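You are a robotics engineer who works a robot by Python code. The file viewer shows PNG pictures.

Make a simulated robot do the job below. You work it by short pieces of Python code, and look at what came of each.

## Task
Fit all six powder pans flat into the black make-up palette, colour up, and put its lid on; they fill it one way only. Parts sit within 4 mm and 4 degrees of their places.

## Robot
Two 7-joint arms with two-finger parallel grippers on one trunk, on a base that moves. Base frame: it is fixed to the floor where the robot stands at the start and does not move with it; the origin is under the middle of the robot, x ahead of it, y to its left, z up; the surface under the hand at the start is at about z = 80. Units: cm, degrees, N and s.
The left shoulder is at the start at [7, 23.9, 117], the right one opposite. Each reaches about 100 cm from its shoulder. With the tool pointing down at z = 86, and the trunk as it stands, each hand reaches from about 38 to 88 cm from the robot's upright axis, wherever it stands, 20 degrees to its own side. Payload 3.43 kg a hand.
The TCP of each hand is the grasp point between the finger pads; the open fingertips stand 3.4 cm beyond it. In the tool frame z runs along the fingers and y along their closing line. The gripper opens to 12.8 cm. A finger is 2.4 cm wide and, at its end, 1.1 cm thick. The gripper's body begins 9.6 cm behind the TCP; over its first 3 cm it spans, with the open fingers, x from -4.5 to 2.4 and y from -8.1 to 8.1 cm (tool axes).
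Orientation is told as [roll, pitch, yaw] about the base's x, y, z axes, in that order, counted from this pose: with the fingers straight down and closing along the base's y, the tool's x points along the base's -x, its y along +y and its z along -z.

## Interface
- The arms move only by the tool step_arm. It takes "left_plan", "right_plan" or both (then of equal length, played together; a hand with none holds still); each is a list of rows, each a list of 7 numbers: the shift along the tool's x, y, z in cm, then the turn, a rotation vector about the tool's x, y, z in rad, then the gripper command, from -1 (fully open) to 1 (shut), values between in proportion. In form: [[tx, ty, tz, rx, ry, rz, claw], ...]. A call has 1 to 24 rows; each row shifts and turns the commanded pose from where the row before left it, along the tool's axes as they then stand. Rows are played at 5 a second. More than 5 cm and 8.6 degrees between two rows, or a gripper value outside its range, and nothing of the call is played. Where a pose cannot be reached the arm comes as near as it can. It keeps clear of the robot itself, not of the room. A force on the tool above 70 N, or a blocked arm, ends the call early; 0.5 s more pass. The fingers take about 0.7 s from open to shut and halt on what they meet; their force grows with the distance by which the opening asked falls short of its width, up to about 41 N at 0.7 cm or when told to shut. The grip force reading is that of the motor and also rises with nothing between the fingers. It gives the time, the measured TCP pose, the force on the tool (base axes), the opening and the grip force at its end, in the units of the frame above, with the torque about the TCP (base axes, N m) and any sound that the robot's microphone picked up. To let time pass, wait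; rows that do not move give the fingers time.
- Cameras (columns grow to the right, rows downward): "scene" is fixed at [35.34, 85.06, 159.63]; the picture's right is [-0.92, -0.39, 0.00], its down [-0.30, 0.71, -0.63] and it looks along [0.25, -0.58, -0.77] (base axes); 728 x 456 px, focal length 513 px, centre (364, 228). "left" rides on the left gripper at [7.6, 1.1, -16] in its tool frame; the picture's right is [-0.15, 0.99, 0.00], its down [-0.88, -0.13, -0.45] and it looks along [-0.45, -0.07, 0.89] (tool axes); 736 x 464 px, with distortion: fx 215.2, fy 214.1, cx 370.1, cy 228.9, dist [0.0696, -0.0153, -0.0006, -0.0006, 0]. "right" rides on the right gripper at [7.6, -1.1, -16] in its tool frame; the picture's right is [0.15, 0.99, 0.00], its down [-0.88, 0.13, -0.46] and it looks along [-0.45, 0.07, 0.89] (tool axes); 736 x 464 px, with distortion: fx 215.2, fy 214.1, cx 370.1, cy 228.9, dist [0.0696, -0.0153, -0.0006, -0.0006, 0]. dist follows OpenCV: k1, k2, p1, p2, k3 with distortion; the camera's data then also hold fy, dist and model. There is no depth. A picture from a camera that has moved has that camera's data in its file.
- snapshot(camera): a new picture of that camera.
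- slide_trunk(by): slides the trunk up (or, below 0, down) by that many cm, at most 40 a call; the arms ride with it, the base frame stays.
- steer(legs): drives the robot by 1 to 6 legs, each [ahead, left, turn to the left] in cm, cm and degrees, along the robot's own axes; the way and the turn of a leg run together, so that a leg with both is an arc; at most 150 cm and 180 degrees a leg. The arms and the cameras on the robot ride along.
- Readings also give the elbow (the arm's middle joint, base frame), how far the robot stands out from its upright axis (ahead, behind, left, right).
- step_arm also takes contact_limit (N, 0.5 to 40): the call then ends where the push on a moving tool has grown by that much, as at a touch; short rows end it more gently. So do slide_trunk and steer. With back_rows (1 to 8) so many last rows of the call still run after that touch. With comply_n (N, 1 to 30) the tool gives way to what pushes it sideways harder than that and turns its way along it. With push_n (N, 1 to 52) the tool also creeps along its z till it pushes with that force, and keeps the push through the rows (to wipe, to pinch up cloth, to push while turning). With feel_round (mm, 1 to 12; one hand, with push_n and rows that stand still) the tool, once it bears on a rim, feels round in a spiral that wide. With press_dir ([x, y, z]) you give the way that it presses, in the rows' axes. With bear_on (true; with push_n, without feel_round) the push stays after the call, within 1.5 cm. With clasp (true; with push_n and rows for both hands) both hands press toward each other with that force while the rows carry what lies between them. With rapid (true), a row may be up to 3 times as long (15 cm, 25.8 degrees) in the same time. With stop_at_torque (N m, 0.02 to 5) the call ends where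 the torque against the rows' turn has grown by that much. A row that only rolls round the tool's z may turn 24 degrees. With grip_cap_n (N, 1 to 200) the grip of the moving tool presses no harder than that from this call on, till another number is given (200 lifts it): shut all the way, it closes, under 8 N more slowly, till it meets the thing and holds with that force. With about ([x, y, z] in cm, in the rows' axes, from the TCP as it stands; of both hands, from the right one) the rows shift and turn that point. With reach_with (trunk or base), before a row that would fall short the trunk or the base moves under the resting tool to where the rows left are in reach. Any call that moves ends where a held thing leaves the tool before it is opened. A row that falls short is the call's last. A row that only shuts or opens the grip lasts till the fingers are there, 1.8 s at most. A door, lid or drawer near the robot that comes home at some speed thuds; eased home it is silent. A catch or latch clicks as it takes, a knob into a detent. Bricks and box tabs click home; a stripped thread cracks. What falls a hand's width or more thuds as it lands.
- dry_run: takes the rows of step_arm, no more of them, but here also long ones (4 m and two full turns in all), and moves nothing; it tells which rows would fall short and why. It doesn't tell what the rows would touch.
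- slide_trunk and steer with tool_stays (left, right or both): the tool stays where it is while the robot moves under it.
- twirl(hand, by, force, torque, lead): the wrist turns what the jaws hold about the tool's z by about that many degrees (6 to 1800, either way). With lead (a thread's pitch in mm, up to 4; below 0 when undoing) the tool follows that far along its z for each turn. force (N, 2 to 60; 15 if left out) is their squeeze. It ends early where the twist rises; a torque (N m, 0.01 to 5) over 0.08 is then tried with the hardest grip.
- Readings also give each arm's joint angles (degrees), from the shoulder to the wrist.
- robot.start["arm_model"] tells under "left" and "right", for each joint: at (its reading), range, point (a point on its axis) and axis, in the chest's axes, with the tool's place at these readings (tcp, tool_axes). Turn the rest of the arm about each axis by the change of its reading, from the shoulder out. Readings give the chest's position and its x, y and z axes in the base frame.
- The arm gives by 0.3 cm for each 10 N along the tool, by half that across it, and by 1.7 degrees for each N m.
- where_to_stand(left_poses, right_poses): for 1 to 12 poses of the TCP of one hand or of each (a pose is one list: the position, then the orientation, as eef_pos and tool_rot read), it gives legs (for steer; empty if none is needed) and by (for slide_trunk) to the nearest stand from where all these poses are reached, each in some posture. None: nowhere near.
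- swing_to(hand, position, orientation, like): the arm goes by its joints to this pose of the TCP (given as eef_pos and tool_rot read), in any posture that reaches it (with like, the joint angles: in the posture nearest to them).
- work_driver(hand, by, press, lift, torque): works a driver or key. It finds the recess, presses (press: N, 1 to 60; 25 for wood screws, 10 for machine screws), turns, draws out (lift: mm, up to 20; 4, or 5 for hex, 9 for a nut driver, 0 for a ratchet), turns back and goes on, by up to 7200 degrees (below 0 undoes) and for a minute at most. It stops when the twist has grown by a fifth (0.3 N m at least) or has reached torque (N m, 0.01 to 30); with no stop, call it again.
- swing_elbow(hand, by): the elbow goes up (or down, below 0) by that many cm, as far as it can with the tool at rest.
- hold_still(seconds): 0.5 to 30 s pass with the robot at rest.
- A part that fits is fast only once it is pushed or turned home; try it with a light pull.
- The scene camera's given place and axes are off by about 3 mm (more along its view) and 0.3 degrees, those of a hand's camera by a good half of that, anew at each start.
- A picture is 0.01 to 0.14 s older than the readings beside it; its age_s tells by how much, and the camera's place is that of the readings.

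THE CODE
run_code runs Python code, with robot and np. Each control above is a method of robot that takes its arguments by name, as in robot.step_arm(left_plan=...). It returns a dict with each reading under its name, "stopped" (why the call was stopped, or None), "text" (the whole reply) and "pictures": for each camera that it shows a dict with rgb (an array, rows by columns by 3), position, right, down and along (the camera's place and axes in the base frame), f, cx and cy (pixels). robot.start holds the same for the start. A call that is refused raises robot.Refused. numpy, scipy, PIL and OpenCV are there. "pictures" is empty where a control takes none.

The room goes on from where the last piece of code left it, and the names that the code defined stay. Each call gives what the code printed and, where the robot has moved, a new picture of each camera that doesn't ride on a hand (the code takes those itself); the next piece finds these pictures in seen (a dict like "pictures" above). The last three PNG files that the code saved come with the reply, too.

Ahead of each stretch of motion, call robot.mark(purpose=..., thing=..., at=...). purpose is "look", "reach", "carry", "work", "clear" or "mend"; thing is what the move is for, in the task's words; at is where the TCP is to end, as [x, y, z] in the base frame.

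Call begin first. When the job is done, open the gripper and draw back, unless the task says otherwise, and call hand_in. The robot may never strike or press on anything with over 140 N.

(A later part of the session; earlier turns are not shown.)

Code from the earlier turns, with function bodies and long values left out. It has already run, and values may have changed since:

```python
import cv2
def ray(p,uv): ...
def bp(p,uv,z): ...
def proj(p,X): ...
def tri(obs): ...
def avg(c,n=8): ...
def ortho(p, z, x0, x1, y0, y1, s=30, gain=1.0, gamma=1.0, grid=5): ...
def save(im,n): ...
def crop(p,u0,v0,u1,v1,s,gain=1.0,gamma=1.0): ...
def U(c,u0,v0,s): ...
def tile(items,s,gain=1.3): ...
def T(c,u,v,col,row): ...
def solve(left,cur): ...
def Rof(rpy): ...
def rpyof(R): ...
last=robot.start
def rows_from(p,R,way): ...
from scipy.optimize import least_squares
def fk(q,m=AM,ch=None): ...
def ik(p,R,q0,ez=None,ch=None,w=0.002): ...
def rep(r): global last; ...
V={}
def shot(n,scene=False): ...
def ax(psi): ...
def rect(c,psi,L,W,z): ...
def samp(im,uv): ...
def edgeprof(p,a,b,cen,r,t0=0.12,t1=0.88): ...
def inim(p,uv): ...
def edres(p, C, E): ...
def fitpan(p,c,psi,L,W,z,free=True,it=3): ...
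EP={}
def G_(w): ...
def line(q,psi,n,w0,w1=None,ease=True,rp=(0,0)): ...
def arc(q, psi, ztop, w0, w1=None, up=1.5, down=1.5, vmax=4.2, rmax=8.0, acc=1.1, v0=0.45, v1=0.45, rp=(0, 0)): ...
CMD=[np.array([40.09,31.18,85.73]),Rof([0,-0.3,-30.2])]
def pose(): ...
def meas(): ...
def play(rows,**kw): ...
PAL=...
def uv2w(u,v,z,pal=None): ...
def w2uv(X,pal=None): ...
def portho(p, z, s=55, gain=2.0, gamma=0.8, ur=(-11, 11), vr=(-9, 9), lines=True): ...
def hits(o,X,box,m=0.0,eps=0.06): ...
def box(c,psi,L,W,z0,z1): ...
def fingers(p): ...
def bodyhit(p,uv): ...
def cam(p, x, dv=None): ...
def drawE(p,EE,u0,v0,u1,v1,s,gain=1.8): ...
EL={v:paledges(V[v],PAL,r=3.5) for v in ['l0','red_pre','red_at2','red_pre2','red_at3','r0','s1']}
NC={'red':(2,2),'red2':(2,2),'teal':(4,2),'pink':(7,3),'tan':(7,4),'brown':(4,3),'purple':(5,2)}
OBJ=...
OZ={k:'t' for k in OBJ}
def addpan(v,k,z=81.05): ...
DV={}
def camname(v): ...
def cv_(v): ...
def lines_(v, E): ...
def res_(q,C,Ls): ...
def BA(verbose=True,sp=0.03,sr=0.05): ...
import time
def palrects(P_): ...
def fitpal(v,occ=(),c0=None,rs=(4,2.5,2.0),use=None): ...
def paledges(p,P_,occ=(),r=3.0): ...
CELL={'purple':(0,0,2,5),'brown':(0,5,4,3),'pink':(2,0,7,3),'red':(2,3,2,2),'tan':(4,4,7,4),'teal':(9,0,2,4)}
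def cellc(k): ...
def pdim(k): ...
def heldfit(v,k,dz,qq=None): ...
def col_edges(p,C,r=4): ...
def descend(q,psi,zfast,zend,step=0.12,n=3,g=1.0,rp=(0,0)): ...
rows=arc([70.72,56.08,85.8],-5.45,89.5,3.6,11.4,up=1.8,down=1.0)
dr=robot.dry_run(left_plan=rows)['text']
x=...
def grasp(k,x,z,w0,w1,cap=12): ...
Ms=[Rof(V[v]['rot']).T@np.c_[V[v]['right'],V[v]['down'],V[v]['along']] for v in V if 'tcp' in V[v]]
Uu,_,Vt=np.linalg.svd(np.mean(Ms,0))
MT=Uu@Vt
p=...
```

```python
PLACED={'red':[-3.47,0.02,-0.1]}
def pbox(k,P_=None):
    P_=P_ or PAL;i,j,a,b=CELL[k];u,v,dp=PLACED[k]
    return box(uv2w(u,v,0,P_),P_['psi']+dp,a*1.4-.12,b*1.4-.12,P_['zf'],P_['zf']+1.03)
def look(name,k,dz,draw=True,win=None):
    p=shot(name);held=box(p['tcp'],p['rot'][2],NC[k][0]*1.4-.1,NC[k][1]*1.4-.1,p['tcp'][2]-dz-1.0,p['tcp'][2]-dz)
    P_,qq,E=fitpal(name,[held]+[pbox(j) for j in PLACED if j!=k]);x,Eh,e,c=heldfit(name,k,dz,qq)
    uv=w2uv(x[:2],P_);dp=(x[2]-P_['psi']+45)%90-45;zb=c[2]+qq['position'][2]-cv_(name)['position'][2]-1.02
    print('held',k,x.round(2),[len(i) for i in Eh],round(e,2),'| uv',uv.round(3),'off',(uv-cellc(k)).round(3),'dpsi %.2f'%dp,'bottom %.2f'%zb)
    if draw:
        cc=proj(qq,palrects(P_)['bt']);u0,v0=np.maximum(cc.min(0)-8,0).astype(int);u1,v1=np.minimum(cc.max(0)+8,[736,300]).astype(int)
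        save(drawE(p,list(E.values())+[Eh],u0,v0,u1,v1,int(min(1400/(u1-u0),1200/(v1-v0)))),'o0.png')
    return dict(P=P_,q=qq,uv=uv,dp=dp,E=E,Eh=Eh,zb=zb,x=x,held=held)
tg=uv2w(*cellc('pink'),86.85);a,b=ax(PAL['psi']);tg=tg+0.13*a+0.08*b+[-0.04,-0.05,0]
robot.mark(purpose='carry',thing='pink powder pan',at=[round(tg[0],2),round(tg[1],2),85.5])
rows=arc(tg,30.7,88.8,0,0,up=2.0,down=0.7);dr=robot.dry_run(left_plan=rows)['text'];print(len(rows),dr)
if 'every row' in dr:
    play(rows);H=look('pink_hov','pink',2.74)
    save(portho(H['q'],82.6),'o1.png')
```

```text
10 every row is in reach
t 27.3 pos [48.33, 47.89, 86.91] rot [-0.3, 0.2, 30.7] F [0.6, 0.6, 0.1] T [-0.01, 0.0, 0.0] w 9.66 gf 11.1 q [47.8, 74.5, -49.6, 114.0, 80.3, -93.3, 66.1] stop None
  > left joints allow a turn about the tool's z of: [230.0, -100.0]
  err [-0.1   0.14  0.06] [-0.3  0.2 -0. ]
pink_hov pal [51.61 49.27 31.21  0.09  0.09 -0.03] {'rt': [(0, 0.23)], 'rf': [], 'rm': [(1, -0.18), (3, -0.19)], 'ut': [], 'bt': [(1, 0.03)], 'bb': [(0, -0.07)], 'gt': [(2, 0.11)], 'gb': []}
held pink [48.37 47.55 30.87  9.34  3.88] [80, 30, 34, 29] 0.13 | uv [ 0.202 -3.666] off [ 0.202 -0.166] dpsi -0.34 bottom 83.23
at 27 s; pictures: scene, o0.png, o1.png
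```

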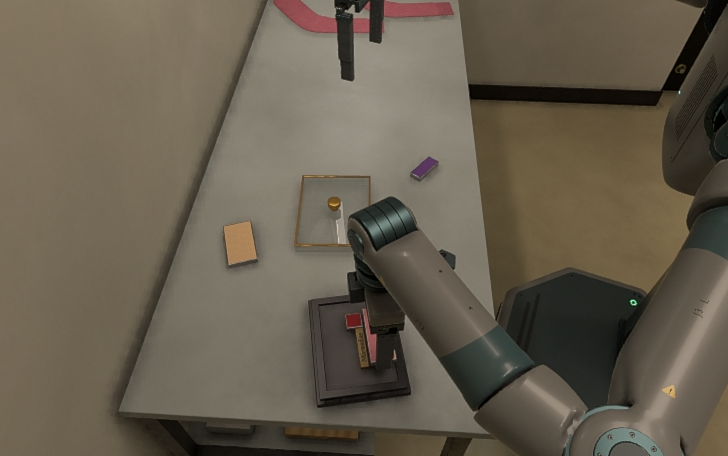

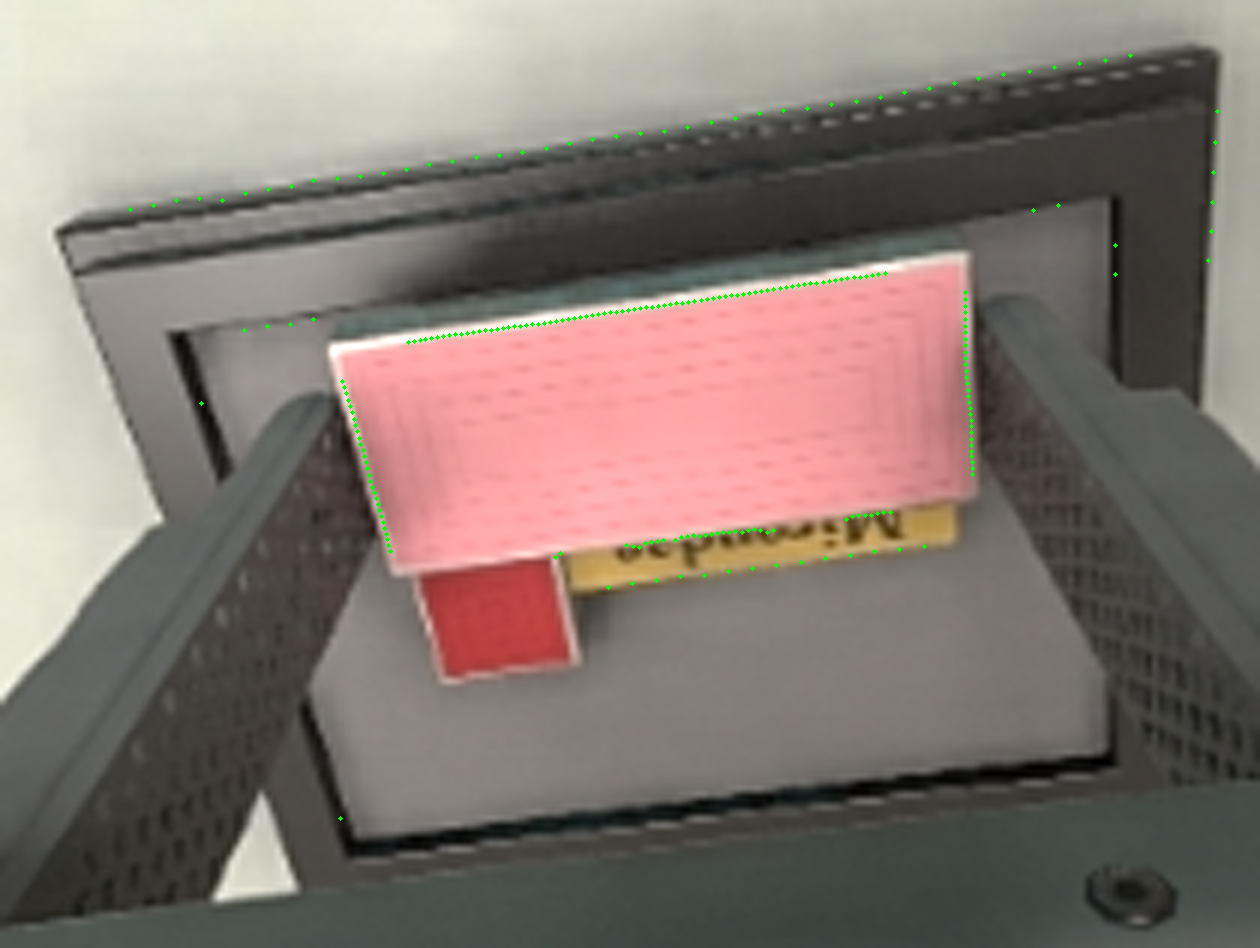

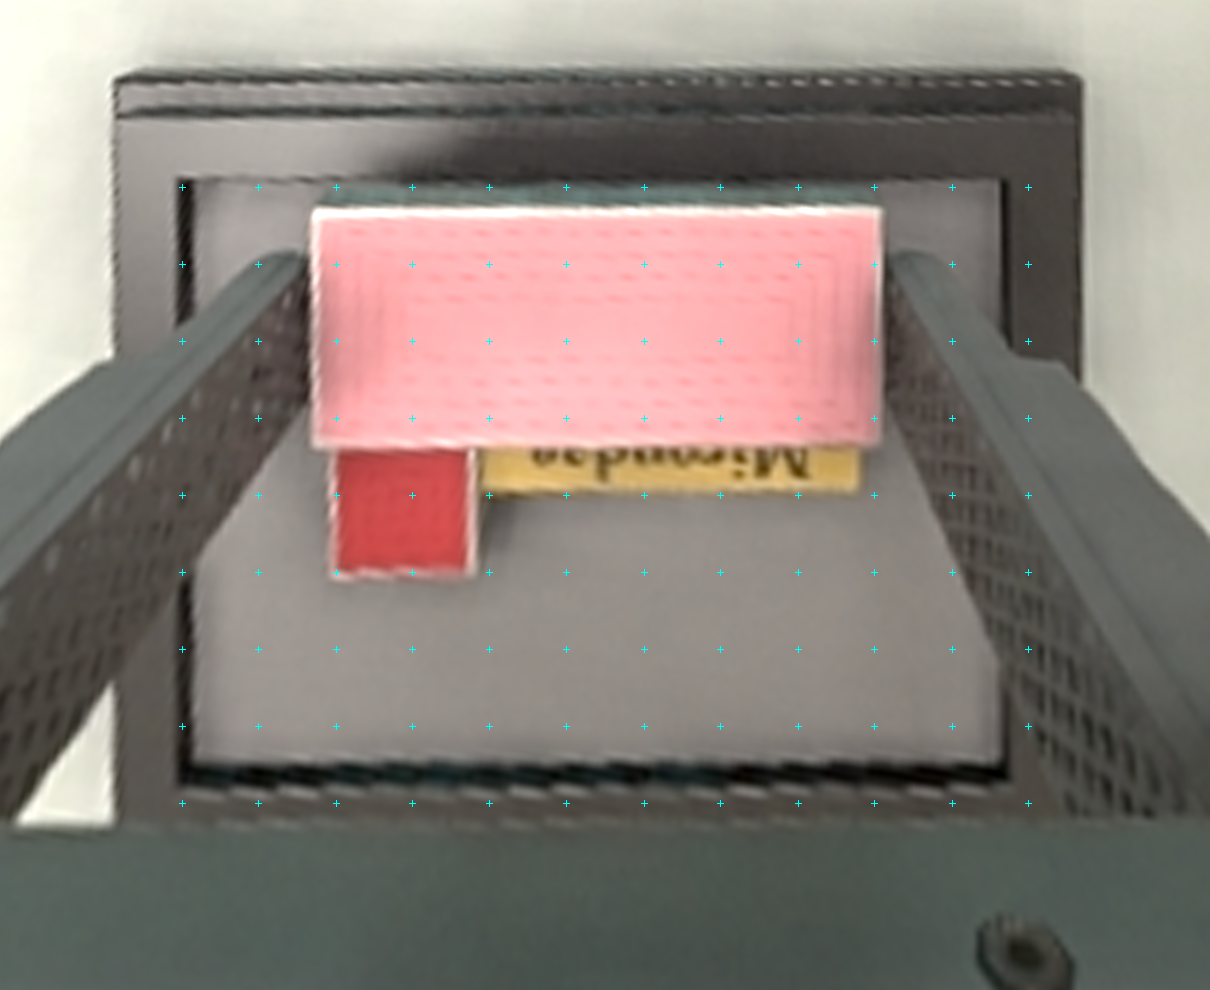

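```python
BODY=np.array([(0,470),(55,463),(144,347),(167,318),(192,303),(545,263),(566,260),(588,274),(596,308),(736,440),(736,470)],np.float32)
def bodyhit(p,uv): return np.array([cv2.pointPolygonTest(BODY,(float(a),float(b)),True)>-3 for a,b in uv]) if 'tcp' in p else np.zeros(len(uv),bool)
def fingers(p):
    if 'tcp' not in p: return []
    R=Rof(p['rot']);w=p['w'];B=[]
    for s in (-1,1):
        B.append((p['tcp']+R@[0,s*(w/2+0.45),2.0],R,(1.05,0.45,1.3)));B.append((p['tcp']+R@[0,s*(w/2+0.8),-4.5],R,(1.2,0.8,5.2)))
    return B
def fitpal(v,occ=(),c0=None,rs=(3.5,2.5,2.0),use=None):
    q=cv_(v);x=np.r_[PAL['c'] if c0 is None else c0,PAL['psi'],0,0,0]
    def mk(x):
        P_=dict(PAL,c=x[:2],psi=x[2]);return P_,cam(q,np.zeros(6),np.r_[0,0,x[3],x[4],x[5],0])
    for r in rs:
        P_,qq=mk(x);E=paledges(qq,P_,occ,r);Ls={k:lines_(v,e) for k,e in E.items() if use is None or k in use}
        def f(x):
            P_,qq=mk(x);RS=palrects(P_)
            return np.concatenate([a/(0.6 if k=='bb' else 0.3) for k in Ls for a in res_(qq,RS[k],Ls[k])]+[x[3:]/[.08,.15,.15]])
        x=least_squares(f,x,loss='soft_l1',x_scale=0.1).x
    P_,qq=mk(x);RS=palrects(P_)
    print(v,'pal',x.round(2),{k:[(i,len(a),round(float(a.mean()),2)) for i,a in zip([i for i,L in enumerate(Ls[k]) if L is not None],res_(qq,RS[k],Ls[k]))] for k in Ls if any(L is not None for L in Ls[k])})
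    return P_,qq,E
def heldbox(v,k,dz):
    p=V[v];return box(p['tcp'],p['rot'][2],NC[k][0]*1.4-.5,NC[k][1]*1.4-.5,p['tcp'][2]-dz-0.9,p['tcp'][2]-dz)
EL['pink_hov']=fitpal('pink_hov',[heldbox('pink_hov','pink',2.78),pbox('red')])[2]
EL['red_hov']=fitpal('red_hov',[heldbox('red_hov','red',2.72)])[2]
EL['red_rel']=fitpal('red_rel',[pbox('red')])[2]
for v in ['red_pre','red_at2','red_pre2','red_at3','l0']: EL[v]=fitpal(v,rs=(2.5,2))[2]
for v in ['pink_pre','pink_at']: EL[v]=fitpal(v,[pbox('red')])[2];addpan(v,'pink')
for v,k in list(EP): 
    a=OBJ[k];EP[v,k]=fitpan(cv_(v),a[:2],a[2],*pdim(k),81.04)[1]
NC['redP']=(2,2);OBJ['redP']=np.r_[uv2w(-3.47,0.02,0)[:2],30.8];OZ['redP']='f'
EP['red_rel','redP']=fitpan(cv_('red_rel'),OBJ['redP'][:2],30.8,2.38,2.38,82.7)[1]
V['pink_hov']['occ']=[heldbox('pink_hov','pink',2.78)]
E=fitpan(cv_('pink_hov'),OBJ['redP'][:2]+[.1,-.15],30.8,2.38,2.38,82.7,free=False)[1];E[0]=E[0][:0];EP['pink_hov','redP']=E;print([len(e) for e in E]);del V['pink_hov']['occ']
t=time.time();BA(sp=0.07,sr=0.1);print(time.time()-t)
```

```text
pink_hov pal [51.64 49.29 30.99  0.11  0.19 -0.12] {'rt': [(0, 34, 0.15)], 'rm': [(1, 3, -0.21), (2, 28, 0.01), (3, 3, -0.16)], 'bt': [(1, 8, 0.04)], 'bb': [(0, 43, -0.13)], 'gt': [(2, 14, 0.17)]}
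red_hov pal [51.45 49.45 30.83  0.01  0.    0.17] {'rm': [(0, 36, 0.0), (1, 31, -0.02), (2, 41, -0.0), (3, 5, -0.1)], 'bt': [(0, 47, 0.05), (1, 45, -0.01), (2, 52, -0.0)], 'gt': [(0, 18, -0.07), (1, 2, 0.22), (3, 2, 0.19)]}
red_rel pal [51.32 49.35 30.78 -0.13  0.03  0.09] {'rm': [(0, 34, 0.0), (1, 31, -0.03), (2, 41, -0.01), (3, 8, -0.06)], 'ut': [(3, 9, -0.02)], 'bt': [(0, 46, 0.04), (1, 48, -0.01), (2, 55, 0.01)], 'gt': [(0, 19, -0.05), (1, 2, 0.1)]}
red_pre pal [51.46 49.42 30.96 -0.05  0.02 -0.02] {'rt': [(0, 16, -0.0), (2, 15, 0.05)], 'rf': [(2, 14, -0.0)], 'rm': [(3, 3, -0.12)], 'ut': [(2, 18, 0.01)], 'bt': [(1, 26, -0.02)], 'bb': [(0, 23, 0.03)], 'gt': [(0, 8, -0.07), (1, 1, -0.1), (2, 8, -0.04)], 'gb': [(0, 7, 0.08)]}
red_at2 pal [51.48 49.46 30.95  0.01  0.02  0.01] {'rt': [(0, 29, -0.02), (2, 29, 0.03)], 'rf': [(2, 27, -0.01)], 'rm': [(1, 1, -0.03)], 'ut': [(2, 34, -0.0)], 'bt': [(1, 34, 0.01)], 'bb': [(0, 42, 0.01)], 'gt': [(0, 13, -0.02), (1, 2, -0.06), (2, 14, -0.04)], 'gb': [(0, 14, 0.04)]}
red_pre2 pal [51.44 49.42 30.82 -0.04  0.03 -0.01] {'rt': [(0, 54, -0.01), (1, 16, -0.16), (2, 44, 0.02)], 'rf': [(1, 22, 0.11), (2, 46, 0.01)], 'rm': [(3, 19, -0.08)], 'ut': [(2, 45, 0.0)], 'bt': [(3, 15, 0.04)], 'bb': [(0, 62, 0.04)], 'gt': [(0, 25, -0.01), (1, 2, 0.01), (2, 24, 0.0), (3, 2, 0.13)], 'gb': [(0, 23, 0.04)]}
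red_at3 pal [51.45 49.42 30.86 -0.03  0.02 -0.01] {'rt': [(0, 63, -0.01), (1, 6, -0.3), (2, 35, 0.02)], 'rf': [(1, 10, 0.17), (2, 37, 0.0)], 'rm': [(3, 15, -0.09)], 'ut': [(1, 4, 0.01), (2, 34, -0.0)], 'bt': [(3, 13, 0.06)], 'bb': [(0, 69, 0.04)], 'gt': [(0, 28, -0.01), (1, 2, -0.01), (2, 28, 0.0), (3, 2, 0.14)], 'gb': [(0, 27, 0.03)]}
l0 pal [51.55 49.43 30.75  0.03  0.03 -0.04] {'rt': [(0, 6, 0.25)], 'rm': [(2, 10, 0.02), (3, 9, -0.03)], 'gt': [(2, 6, 0.13), (3, 1, 0.21)]}
pink_pre pal [51.53 49.35 30.86 -0.05 -0.02 -0.02] {'rt': [(2, 35, 0.03), (3, 40, -0.08)], 'rf': [(3, 40, 0.08)], 'bb': [(2, 45, -0.12)]}
pink_pre pink [70.82 55.97 -5.5   9.51  3.88] [73, 27, 67, 26] 0.06
pink_at pal [51.42 49.16 30.83  0.01 -0.09  0.12] {'rt': [(2, 34, 0.05), (3, 37, -0.1)], 'rf': [(3, 38, 0.1)], 'ut': [(0, 1, 85.61)], 'bb': [(2, 40, -0.14)]}
pink_at pink [70.75 55.89 -5.48  9.53  3.89] [80, 29, 73, 29] 0.07
[0, 13, 16, 13]
left [ 0.104 -0.008  0.042  0.069 -0.091 -0.01 ]
right [ 0.177 -0.346  0.019 -0.095 -0.068  0.216]
scene [-0.278  0.085  0.235 -0.238  0.317 -0.001]
{'c': [51.54, 49.43], 'psi': 30.77, 'Lr': 15.42, 'Wr': 11.21, 'Lu': 17.82, 'Wu': 13.61, 'Lb': 18.82, 'Wb': 14.62, 'zr': 82.25, 'zb': 81.37, 'zf': 81.69, 'zbar': 82.54, 'Lbar': 6.87, 'Wbar': 1.29, 'ub': 1.4, 'vb': -0.68, 'zt': 80.03} {'hp': 1.096, 'pitch': 1.415, 'd': 0.419}
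{'brown': [53.38, 22.79, 37.95], 'pink': [70.75, 56.04, -5.52], 'purple': [54.46, 5.0, -17.57], 'red': [36.96, 36.03, -25.06], 'red2': [40.14, 31.18, -31.11], 'redP': [53.33, 46.49, 30.56], 'tan': [80.77, 38.49, 38.16], 'teal': [34.62, 45.6, 86.58]}
l0 [ 0.02 -0.04 -0.09  0.11  0.03  0.18]
pink_at [ 0.05  0.07 -0.01 -0.02  0.04 -0.04]
pink_hov [-0.07  0.05  0.11  0.22  0.01 -0.12]
pink_pre [-0.04 -0.01  0.04 -0.02  0.03 -0.01]
red_at2 [ 0.   -0.03  0.08  0.02  0.04 -0.03]
red_at3 [-0.03 -0.14  0.01 -0.06  0.02  0.02]
red_hov [ 0.    0.06 -0.02 -0.02  0.01 -0.04]
red_pre [ 0.02 -0.   -0.   -0.02  0.    0.  ]
red_pre2 [-0.03 -0.11 -0.01 -0.08  0.02 -0.03]
red_rel [ 0.11  0.07 -0.13 -0.03  0.01  0.09]
[('s1', 'teal', [0.19, 0.44, 0.23, 0.34]), ('s1', 'tan', [-0.25, -0.13, -0.26, -0.05]), ('l0', 'rt', [0.29]), ('pink_at', 'ut', [85.65])]
50.35765290260315
at 27 s; pictures: none, as the robot has not moved
```

```python
EL['pink_at']['ut'][0]=EL['pink_at']['ut'][0][:0]
ZP=81.13
def fitfix(q,x0,z,LW,skip=(),wl=3.0):
    x=np.array([*x0,*LW],float)
    for k in range(3):
        E=col_edges(q,rect(x[:2],x[2],x[3],x[4],z),r=4 if k==0 else 2.5)
        for i in skip: E[i]=E[i][:0]
        s=least_squares(lambda x:np.r_[edres(q,rect(x[:2],x[2],x[3],x[4],z),E),(x[3:]-LW)*wl],x,loss='soft_l1',f_scale=0.2);x=s.x
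    return x,E,np.sqrt(np.mean(s.fun**2))
GR={}
def gripmodel(k,ztcp):
    v=k+'_grip';p=V[v];q=cv_(v);dz=ztcp-ZP;R=np.c_[p['right'],p['down'],p['along']]@MT.T;t=p['position']-R@[7.6,1.1,-16]
    c=t+R@[0,0,dz];x,E,e=fitpan(q,c[:2],p['rot'][2],*pdim(k),c[2])
    loc=R.T@(np.r_[x[:2],c[2]]-t);GR[k]=dict(dz=dz,loc=loc,dp=x[2]-rpyof(R)[2],LW=x[3:]);print(k,GR[k])
def look(name,k,skip=(),new=True,draw=True):
    p=shot(name) if new else V[name];g=GR[k];DV.pop(name,None)
    P_,qq,E=fitpal(name,[heldbox(name,k,g['dz'])]+[pbox(j) for j in PLACED if j!=k])
    q0=cv_(name);R=np.c_[p['right'],p['down'],p['along']]@MT.T;t=p['position']-R@[7.6,1.1,-16]
    M0=np.c_[q0['right'],q0['down'],q0['along']];M1=np.c_[qq['right'],qq['down'],qq['along']]
    tr=lambda X: qq['position']+M1@M0.T@(X-q0['position'])
    c=tr(t+R@g['loc']);psi0=rpyof(R)[2]+g['dp']
    x,Eh,e=fitfix(qq,[c[0],c[1],psi0],c[2],g['LW'],skip)
    uv=w2uv(x[:2],P_);dp=(x[2]-P_['psi']+45)%90-45;zb=c[2]-1.1
    print('held',k,x.round(2),[len(i) for i in Eh],round(e,2),'| off',(uv-cellc(k)).round(3),'dpsi %.2f'%dp,'| from grip: off',(w2uv(c,P_)-cellc(k)).round(3),'dpsi %.2f'%((psi0-P_['psi']+45)%90-45),'| bottom %.2f'%zb)
    if draw:
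        cc=proj(qq,palrects(P_)['bt']);u0,v0=np.maximum(cc.min(0)-8,0).astype(int);u1,v1=np.minimum(cc.max(0)+8,[736,300]).astype(int)
        save(drawE(p,list(E.values())+[Eh],u0,v0,u1,v1,int(min(1400/(u1-u0),1200/(v1-v0))),gain=1.5),'o0.png')
    return dict(P=P_,q=qq,uv=uv,dp=dp,E=E,Eh=Eh,zb=zb,x=x,off=uv-cellc(k),offg=w2uv(c,P_)-cellc(k))
def placedfit(H,k,skip=(),occ=()):
    P_=H['P'];i,j,a,b=CELL[k];q=dict(H['q'],occ=list(occ));u,v,dp=PLACED.get(k,[*cellc(k),0])
    x,E,e=fitfix(q,[*uv2w(u,v,0,P_)[:2],P_['psi']+dp],P_['zf']+1.1,np.array([a,b])*1.415-.43,skip,wl=10)
    uv=w2uv(x[:2],P_);print('placed',k,'off',(uv-cellc(k)).round(3),'dpsi %.2f'%(x[2]-P_['psi']),x[3:].round(2),[len(i) for i in E],round(e,2));return [*uv,x[2]-P_['psi']]
gripmodel('pink',83.83)
H=look('pink_hov','pink',skip=(2,),new=False);placedfit(H,'red',skip=(0,))
```

```text
pink {'dz': 2.700000000000003, 'loc': array([ 0.08852155, -0.04978476,  2.69995552]), 'dp': np.float64(0.004203093944973091), 'LW': array([9.39614001, 3.83417457])}
pink_hov pal [51.62 49.36 30.87  0.11  0.13 -0.09] {'rt': [(0, 33, 0.11)], 'rm': [(1, 2, -0.12), (2, 28, 0.02), (3, 3, -0.09)], 'bt': [(1, 8, 0.01)], 'bb': [(0, 43, -0.12)], 'gt': [(2, 14, 0.1)]}
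held pink [48.38 47.66 30.8   9.41  3.83] [80, 29, 0, 28] 0.08 | off [ 0.196 -0.153] dpsi -0.07 | from grip: off [ 0.2  -0.17] dpsi -0.15 | bottom 83.07
placed red off [0.076 0.077] dpsi -0.41 [2.43 2.4 ] [0, 14, 16, 14] 0.08
at 27 s; pictures: o0.png
```

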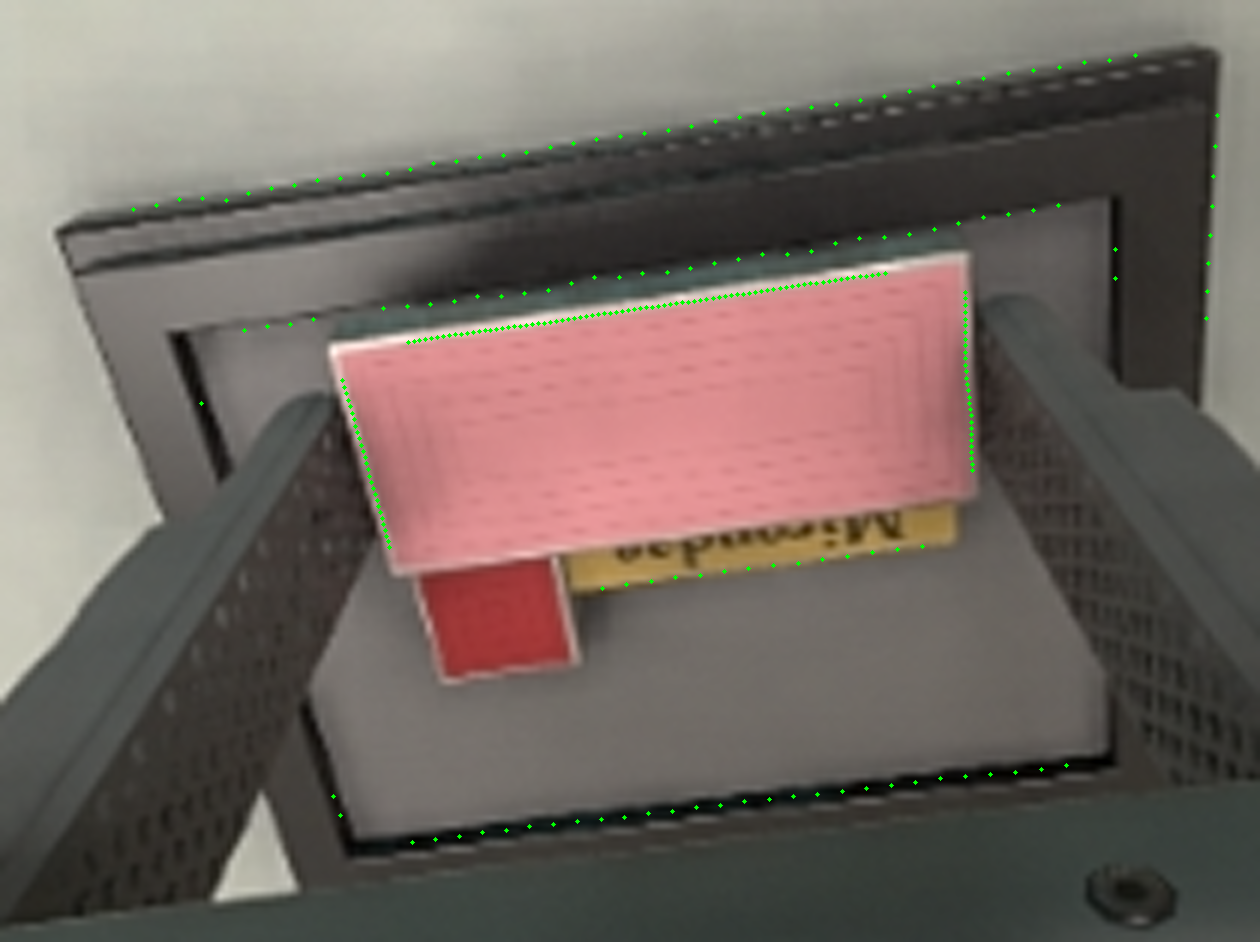

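```python
def heldbox(v,k,dz):
    p=V[v];return box(p['tcp'],p['rot'][2],NC[k][0]*1.4-.2,NC[k][1]*1.4-.2,p['tcp'][2]-dz-1.1,p['tcp'][2]-dz)
def corr(H,want=(0,0),gain=1.0,dp=None):
    a,b=ax(H['P']['psi']);d=(np.array(want)-H['off'])*gain
    return CMD[0]+a*d[0]+b*d[1],rpyof(CMD[1])[2]-(H['dp'] if dp is None else dp)
q,psi=corr(H,(0,0.03))
play(descend(q,psi,CMD[0][2]-0.1,CMD[0][2]-0.42,step=0.16,n=1),contact_limit=2.5)
H=look('pink_low','pink',skip=(2,))
```

```text
t 28.2 pos [48.7, 47.71, 86.56] rot [-0.4, 0.2, 30.7] F [1.1, 0.3, -0.3] T [0.02, 0.04, -0.03] w 9.66 gf 11.1 q [47.7, 74.0, -49.7, 113.5, 79.9, -93.2, 65.9] stop None
  > left joints allow a turn about the tool's z of: [230.0, -100.0]
  err [0.02 0.03 0.13] [-0.4   0.2  -0.07]
pink_low pal [51.62 49.51 30.88 -0.12  0.03 -0.  ] {'rt': [(0, 7, 0.12)], 'rm': [(1, 2, -0.04), (2, 29, 0.01), (3, 6, -0.06)], 'bt': [(1, 10, -0.02)], 'bb': [(0, 44, -0.05)], 'gt': [(2, 14, 0.02)]}
held pink [48.68 47.73 30.75  9.41  3.83] [80, 29, 0, 29] 0.07 | off [-0.022  0.062] dpsi -0.13 | from grip: off [-0.016  0.048] dpsi -0.22 | bottom 82.68
at 28 s; pictures: scene, o0.png
```

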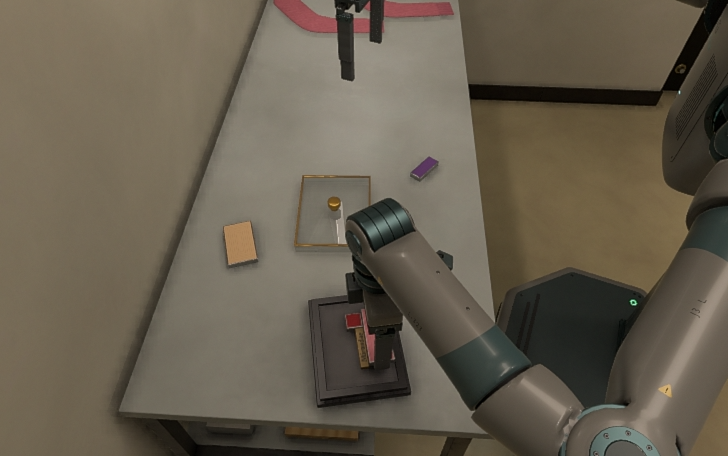

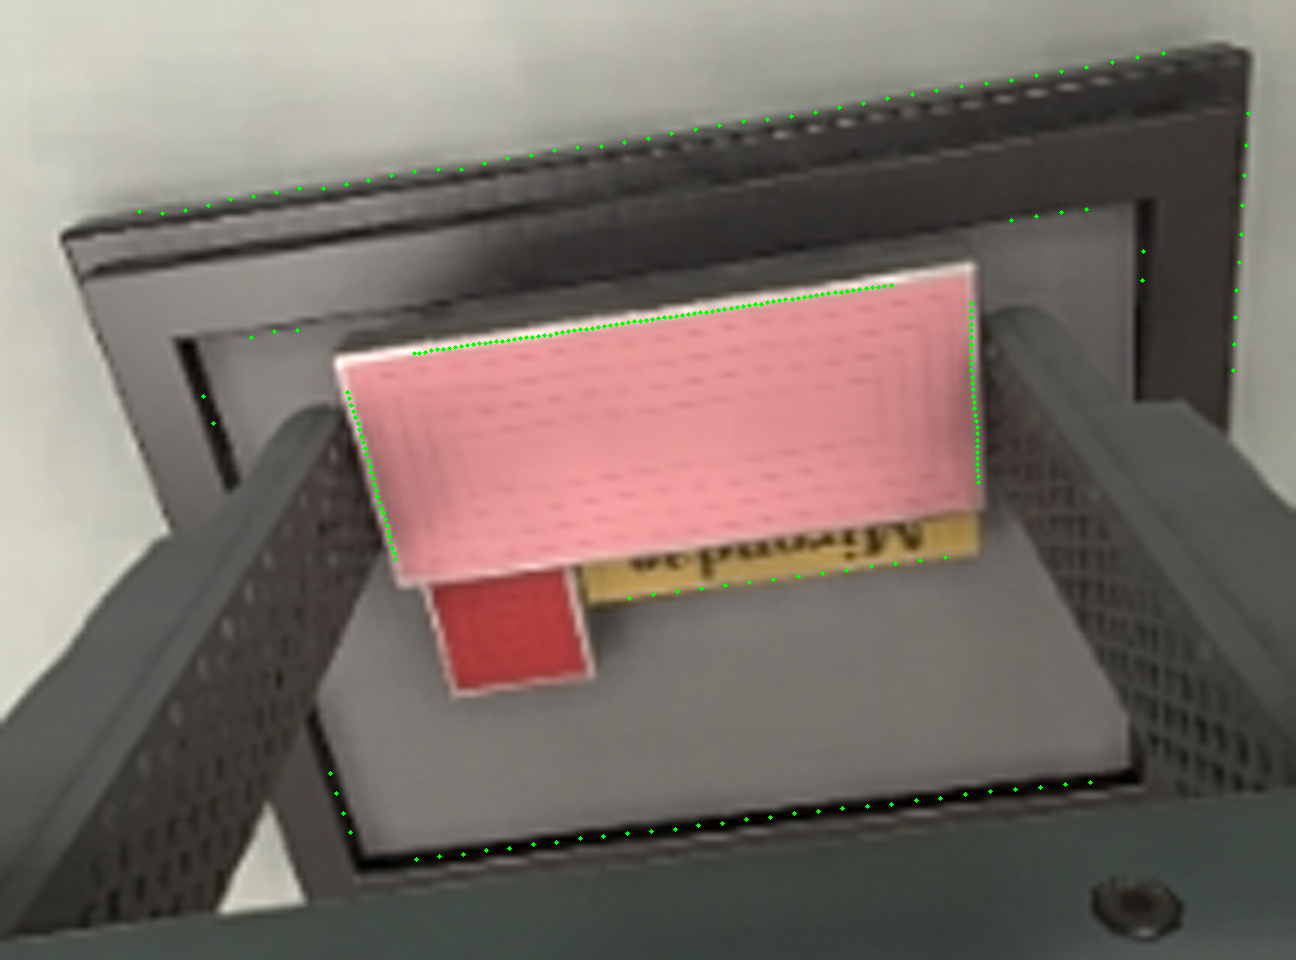

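```python
q,psi=corr(H,(0,0.035))
play(descend(q,psi,CMD[0][2]-0.1,85.05,step=0.14,n=1),contact_limit=3)
H=look('pink_set','pink',skip=(2,));print(CMD[0])
```

```text
t 30.3 pos [48.63, 47.89, 85.67] rot [-0.3, 0.2, 30.7] F [0.7, 0.0, -0.7] T [0.01, 0.01, -0.02] w 9.66 gf 11.0 q [46.9, 73.9, -50.0, 113.3, 79.2, -92.3, 65.9] stop stopped in row 8 (left hand): the force on the tool changed by as much as was asked; the commanded pose now lies on the row's line, as far along as the tool got
  > left joints allow a turn about the tool's z of: [230.0, -100.0]
  > stopped in row 8 (left hand): the force on the tool changed by as much as was asked; the commanded pose now lies on the row's line, as far along as the tool got
  err [-0.02  0.21  0.  ] [-0.3  0.2 -0.2]
pink_set pal [51.45 49.55 30.85 -0.06  0.11 -0.05] {'rt': [(0, 8, 0.15)], 'rf': [(2, 30, 0.03)], 'rm': [(1, 2, -0.26), (3, 4, -0.13)], 'bt': [(1, 11, 0.01)], 'bb': [(0, 45, -0.05)], 'gt': [(2, 15, 0.02)]}
held pink [48.47 47.76 30.76  9.41  3.83] [80, 29, 0, 29] 0.09 | off [-0.005  0.023] dpsi -0.10 | from grip: off [-0.     0.009] dpsi -0.19 | bottom 81.80
[48.64875145 47.68411069 85.67      ]
at 30 s; pictures: scene, o0.png
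```

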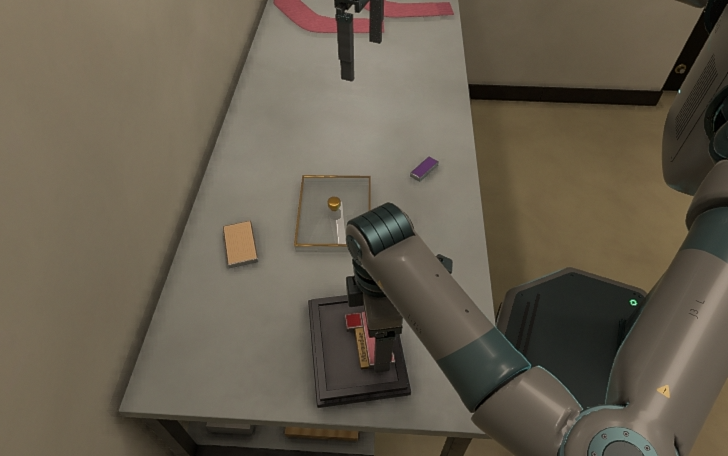

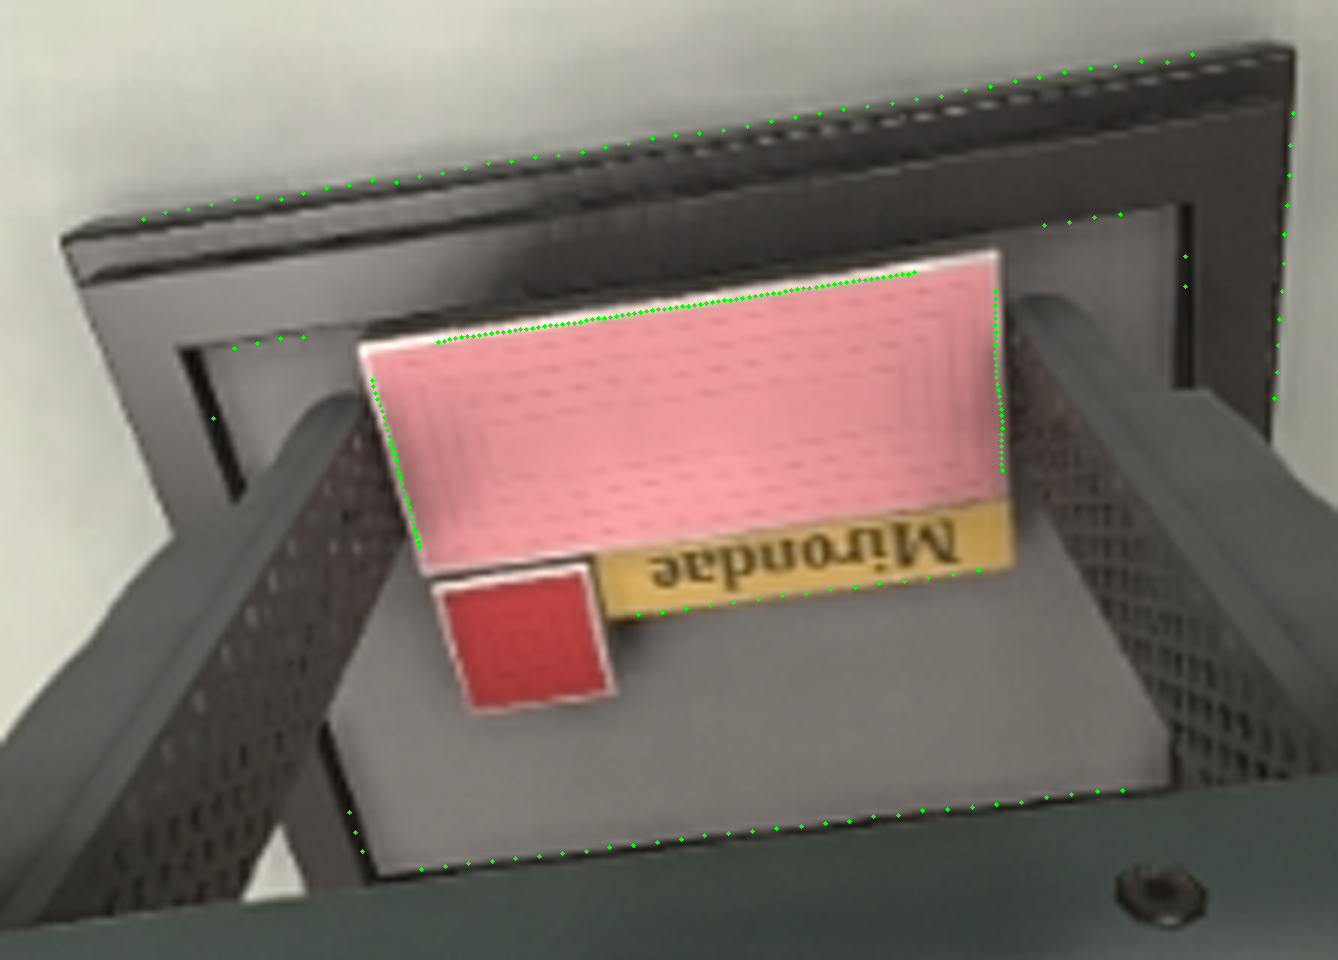

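```python
PLACED['red']=placedfit(H,'red');PLACED['pink']=[*H['uv'],H['dp']]
rows=[[0,0,0,0,0,0,G_(10.5)]]*2+arc([34.62,45.65,85.8],86.6,89.3,10.5,7.0,up=1.8,down=1.0);dr=robot.dry_run(left_plan=rows)['text'];print(len(rows),dr)
if 'every row' in dr:
    robot.mark(purpose='clear',thing='pink powder pan',at=[48.6,47.7,85.6])
    play(rows[:1])
    robot.mark(purpose='reach',thing='teal powder pan',at=[34.6,45.6,83.95])
    play(rows[2:])
    p=shot('teal_pre');qq=cv_('teal_pre')
    x,E,e=fitpan(qq,OBJ['teal'][:2],86.6,*pdim('teal'),ZP);print(x.round(2),[len(i) for i in E],e,last['left_elbow'])
    save(drawE(p,[E],0,0,736,464,2,gain=1.3),'left.png')
```

```text
placed red off [0.071 0.089] dpsi 0.02 [2.43 2.42] [18, 15, 17, 15] 0.11
13 every row is in reach
t 30.9 pos [48.66, 47.61, 85.7] rot [-0.4, 0.3, 30.7] F [0.2, 0.4, -1.0] T [0.01, 0.01, 0.0] w 10.49 gf 0.1 q [46.9, 73.7, -50.0, 113.2, 79.2, -92.3, 65.9] stop None
  > left joints allow a turn about the tool's z of: [230.0, -100.0]
  err [ 0.01 -0.07  0.03] [-0.4  0.3 -0.2]
t 33.7 pos [34.59, 45.62, 85.81] rot [0.1, -0.2, 86.8] F [-0.5, 0.5, -0.5] T [-0.02, -0.01, 0.0] w 7.73 gf 0.0 q [36.6, 91.9, -52.6, 136.5, 79.1, -78.0, 133.0] stop None
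  > left joints allow a turn about the tool's z of: [300.0, -40.0]
  err [-0.03 -0.03  0.01] [ 0.1 -0.2  0.2]
[34.5  45.66 86.64  5.2   2.43] [40, 17, 38, 17] 0.07242543593148974 [9.32, 66.79, 117.07]
at 34 s; pictures: scene, left.png
```

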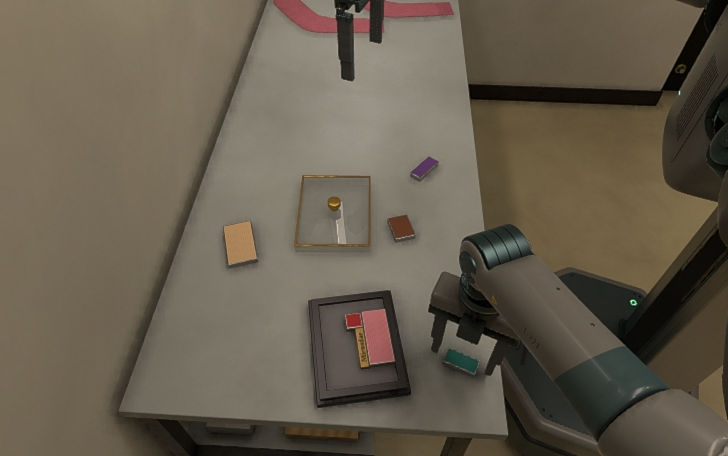

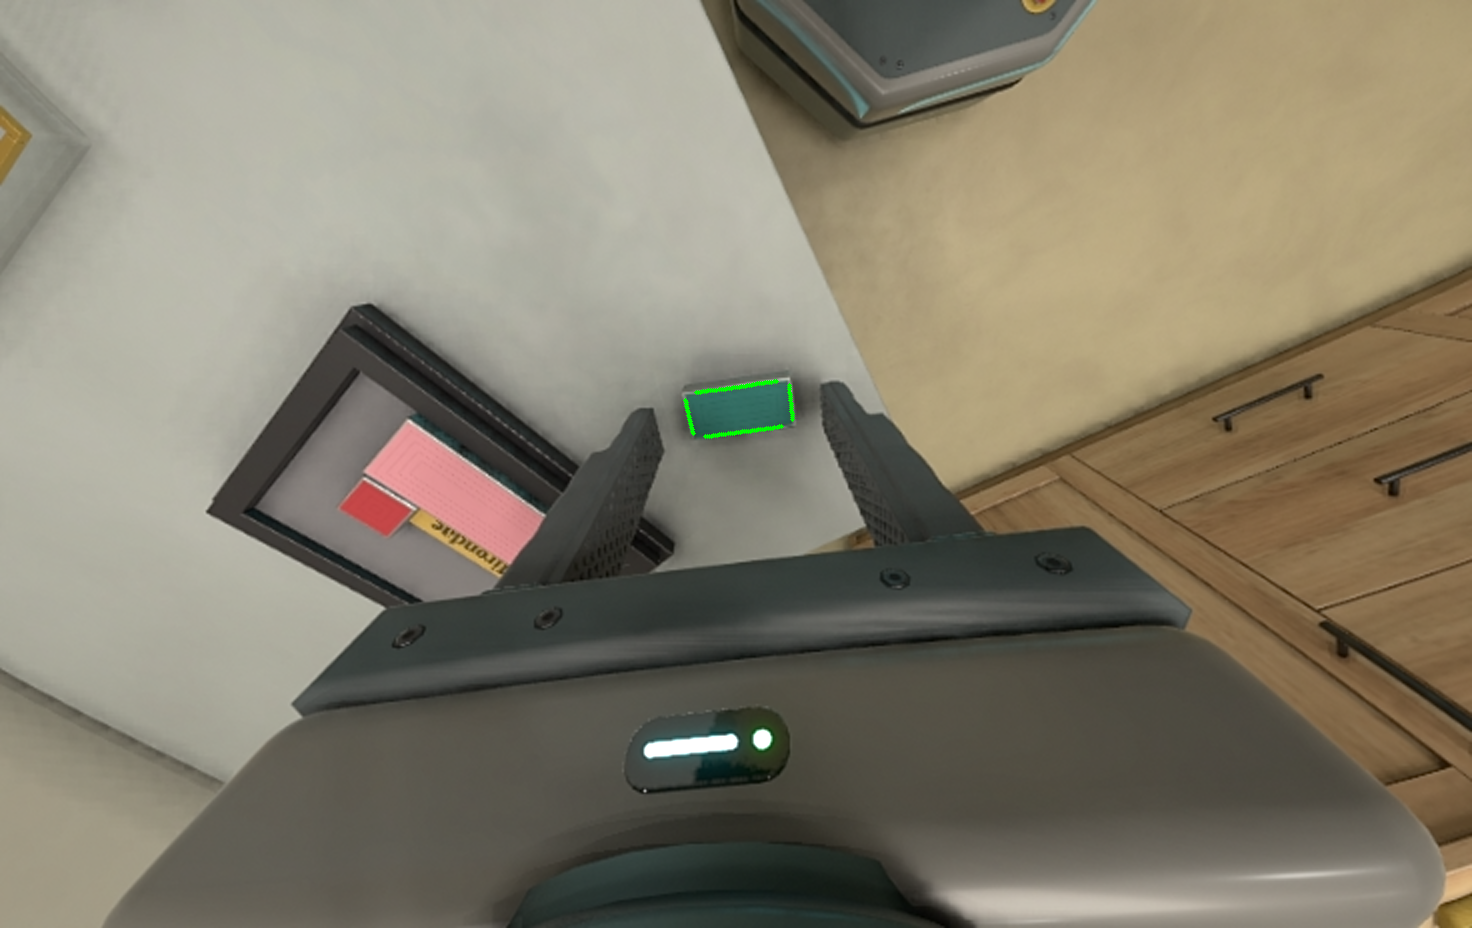

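```python
def tcpof(p):
    R=np.c_[p['right'],p['down'],p['along']]@MT.T;return p['position']-R@[7.6,1.1,-16],R
def grasp(k,x,z,w0,w1,cap=12,pre=None):
    a,b=ax(x[2]);tgt=np.r_[x[:2],0]+0.05*a;m=tcpof(V[pre or k+'_pre'])[0]
    q=np.r_[(CMD[0]+0.7*(tgt-m)+0.3*(tgt-CMD[0]))[:2],z]
    play(line(q,x[2],3,w0,w1),contact_limit=4)
    p=shot(k+'_at');y,E,e=fitpan(cv_(k+'_at'),x[:2],x[2],*pdim(k),ZP);print('at',y.round(2),[len(i) for i in E],round(e,2),tcpof(p)[0].round(2))
    if last['stopped'] or np.linalg.norm(y[:2]-x[:2])>0.35 or min(len(i) for i in E)<5:
        save(crop(p,220,60,520,300,4,gain=1.3),'left.png');return False
    play([[0,0,0,0,0,0,1]]*2,grip_cap_n=cap)
    p=shot(k+'_grip');y,E,e=fitpan(cv_(k+'_grip'),x[:2],x[2],*pdim(k),ZP);print('grip',y.round(2),[len(i) for i in E],round(e,2),tcpof(p)[0].round(2))
    zs=[z,z,V[k+'_at']['tcp'][2],tcpof(V[k+'_at'])[0][2],p['tcp'][2],tcpof(p)[0][2]];print('z',np.round(zs,2));gripmodel(k,float(np.mean(zs)))
    save(crop(p,280,140,460,270,7,gain=1.4),'left.png');return True
print(grasp('teal',x,83.95,7.0,6.6))
```

```text
t 35.0 pos [34.63, 45.68, 84.04] rot [0.3, 0.2, 86.7] F [0.1, -0.2, 0.6] T [-0.02, 0.0, 0.0] w 6.58 gf 0.0 q [35.0, 91.2, -54.0, 135.5, 76.9, -76.1, 133.0] stop None
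  > left joints allow a turn about the tool's z of: [300.0, -30.0]
  err [ 0.07 -0.01  0.09] [0.3  0.2  0.06]
at [34.54 45.64 86.68  5.22  2.43] [43, 18, 40, 18] 0.1 [34.48 45.66 84.05]
t 36.4 pos [34.6, 45.63, 84.01] rot [0.1, 0.1, 86.7] F [0.6, 0.7, -0.1] T [0.01, -0.01, 0.04] w 5.44 gf 11.3 q [34.8, 91.2, -54.0, 135.7, 76.7, -75.9, 133.2] stop None
  > left joints allow a turn about the tool's z of: [300.0, -30.0]
  err [ 0.04 -0.06  0.06] [0.1  0.1  0.06]
grip [34.58 45.7  86.67  5.23  2.44] [43, 18, 40, 18] 0.12 [34.52 45.66 84.08]
z [83.95 83.95 84.04 84.05 84.01 84.08]
teal {'dz': 2.8848825557137303, 'loc': array([-0.01788096, -0.06121611,  2.88475442]), 'dp': np.float64(-0.14302787488082913), 'LW': array([5.21010254, 2.42981394])}
True
at 36 s; pictures: scene, left.png
```

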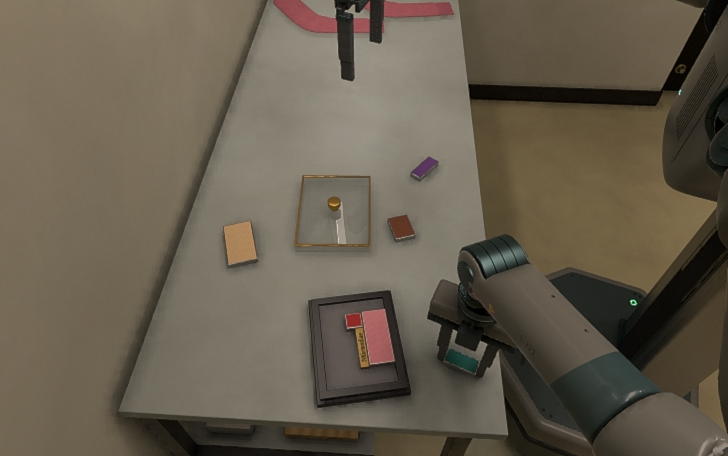

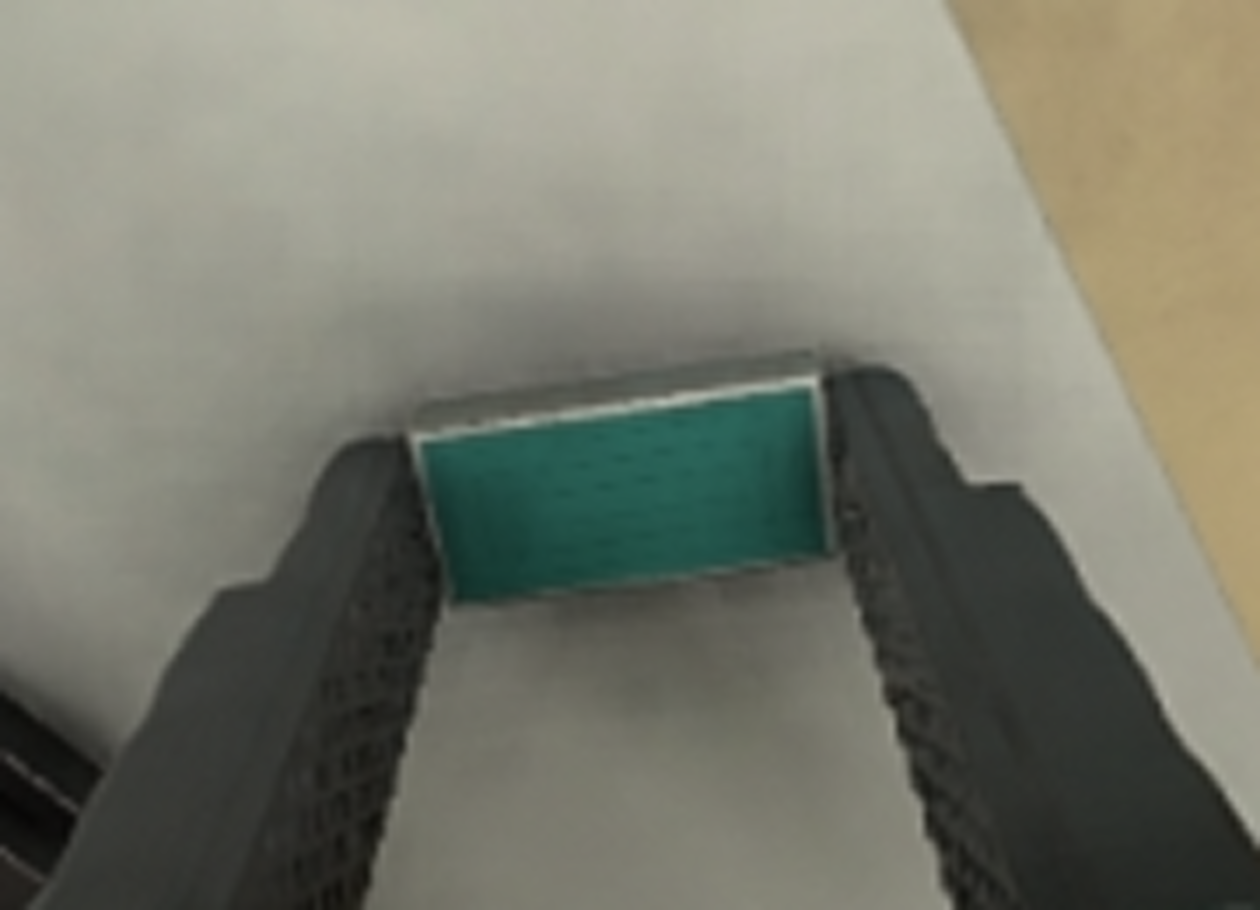

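```python
PAL['c']=np.array([51.53,49.45]);PAL['psi']=30.82
def hover(k,psi,bottom=83.05,ztop=89.0,off=(0,0)):
    g=GR[k];R=Rof([0,0,psi]);tg=uv2w(*(cellc(k)+off),bottom+1.1)-R@g['loc']
    robot.mark(purpose='carry',thing=k+' powder pan',at=[round(tg[0],2),round(tg[1],2),round(tg[2]-(bottom-81.7),2)])
    rows=arc(tg,psi-g['dp'],ztop,0,0,up=2.0,down=0.7,acc=0.9);dr=robot.dry_run(left_plan=rows)['text'];print(len(rows),dr)
    return rows,'every row' in dr
rows,ok=hover('teal',120.82)
if ok:
    play(rows);H=look('teal_hov','teal');print(last['left_elbow'])
    placedfit(H,'red');placedfit(H,'pink',skip=(2,))
```

```text
9 every row is in reach
t 38.7 pos [45.79, 53.36, 87.04] rot [0.0, 0.1, 121.0] F [0.0, 0.4, 0.3] T [0.01, -0.01, 0.04] w 5.44 gf 10.9 q [41.2, 82.0, -45.8, 112.4, 82.6, -88.2, 149.0] stop None
  > left joints allow a turn about the tool's z of: [320.0, -20.0]
  err [-0.06 -0.02  0.01] [0.   0.1  0.04]
teal_hov pal [51.34 49.58 30.84 -0.08 -0.06 -0.01] {'rt': [(3, 34, -0.22)], 'rf': [(3, 33, 0.18)], 'rm': [(2, 45, -0.02)], 'bt': [(0, 46, -0.0), (3, 9, 0.06)], 'gt': [(2, 18, 0.02)]}
held teal [ 45.68  53.47 120.79   5.21   2.4 ] [43, 18, 40, 17] 0.1 | off [-0.058 -0.054] dpsi -0.05 | from grip: off [-0.076 -0.067] dpsi -0.05 | bottom 82.88
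[14.31, 65.86, 112.42]
placed red off [0.07  0.055] dpsi 0.32 [2.4 2.4] [29, 22, 28, 24] 0.05
placed pink off [-0.121  0.018] dpsi -0.20 [9.4  3.81] [96, 30, 0, 39] 0.09
at 39 s; pictures: scene, o0.png
```

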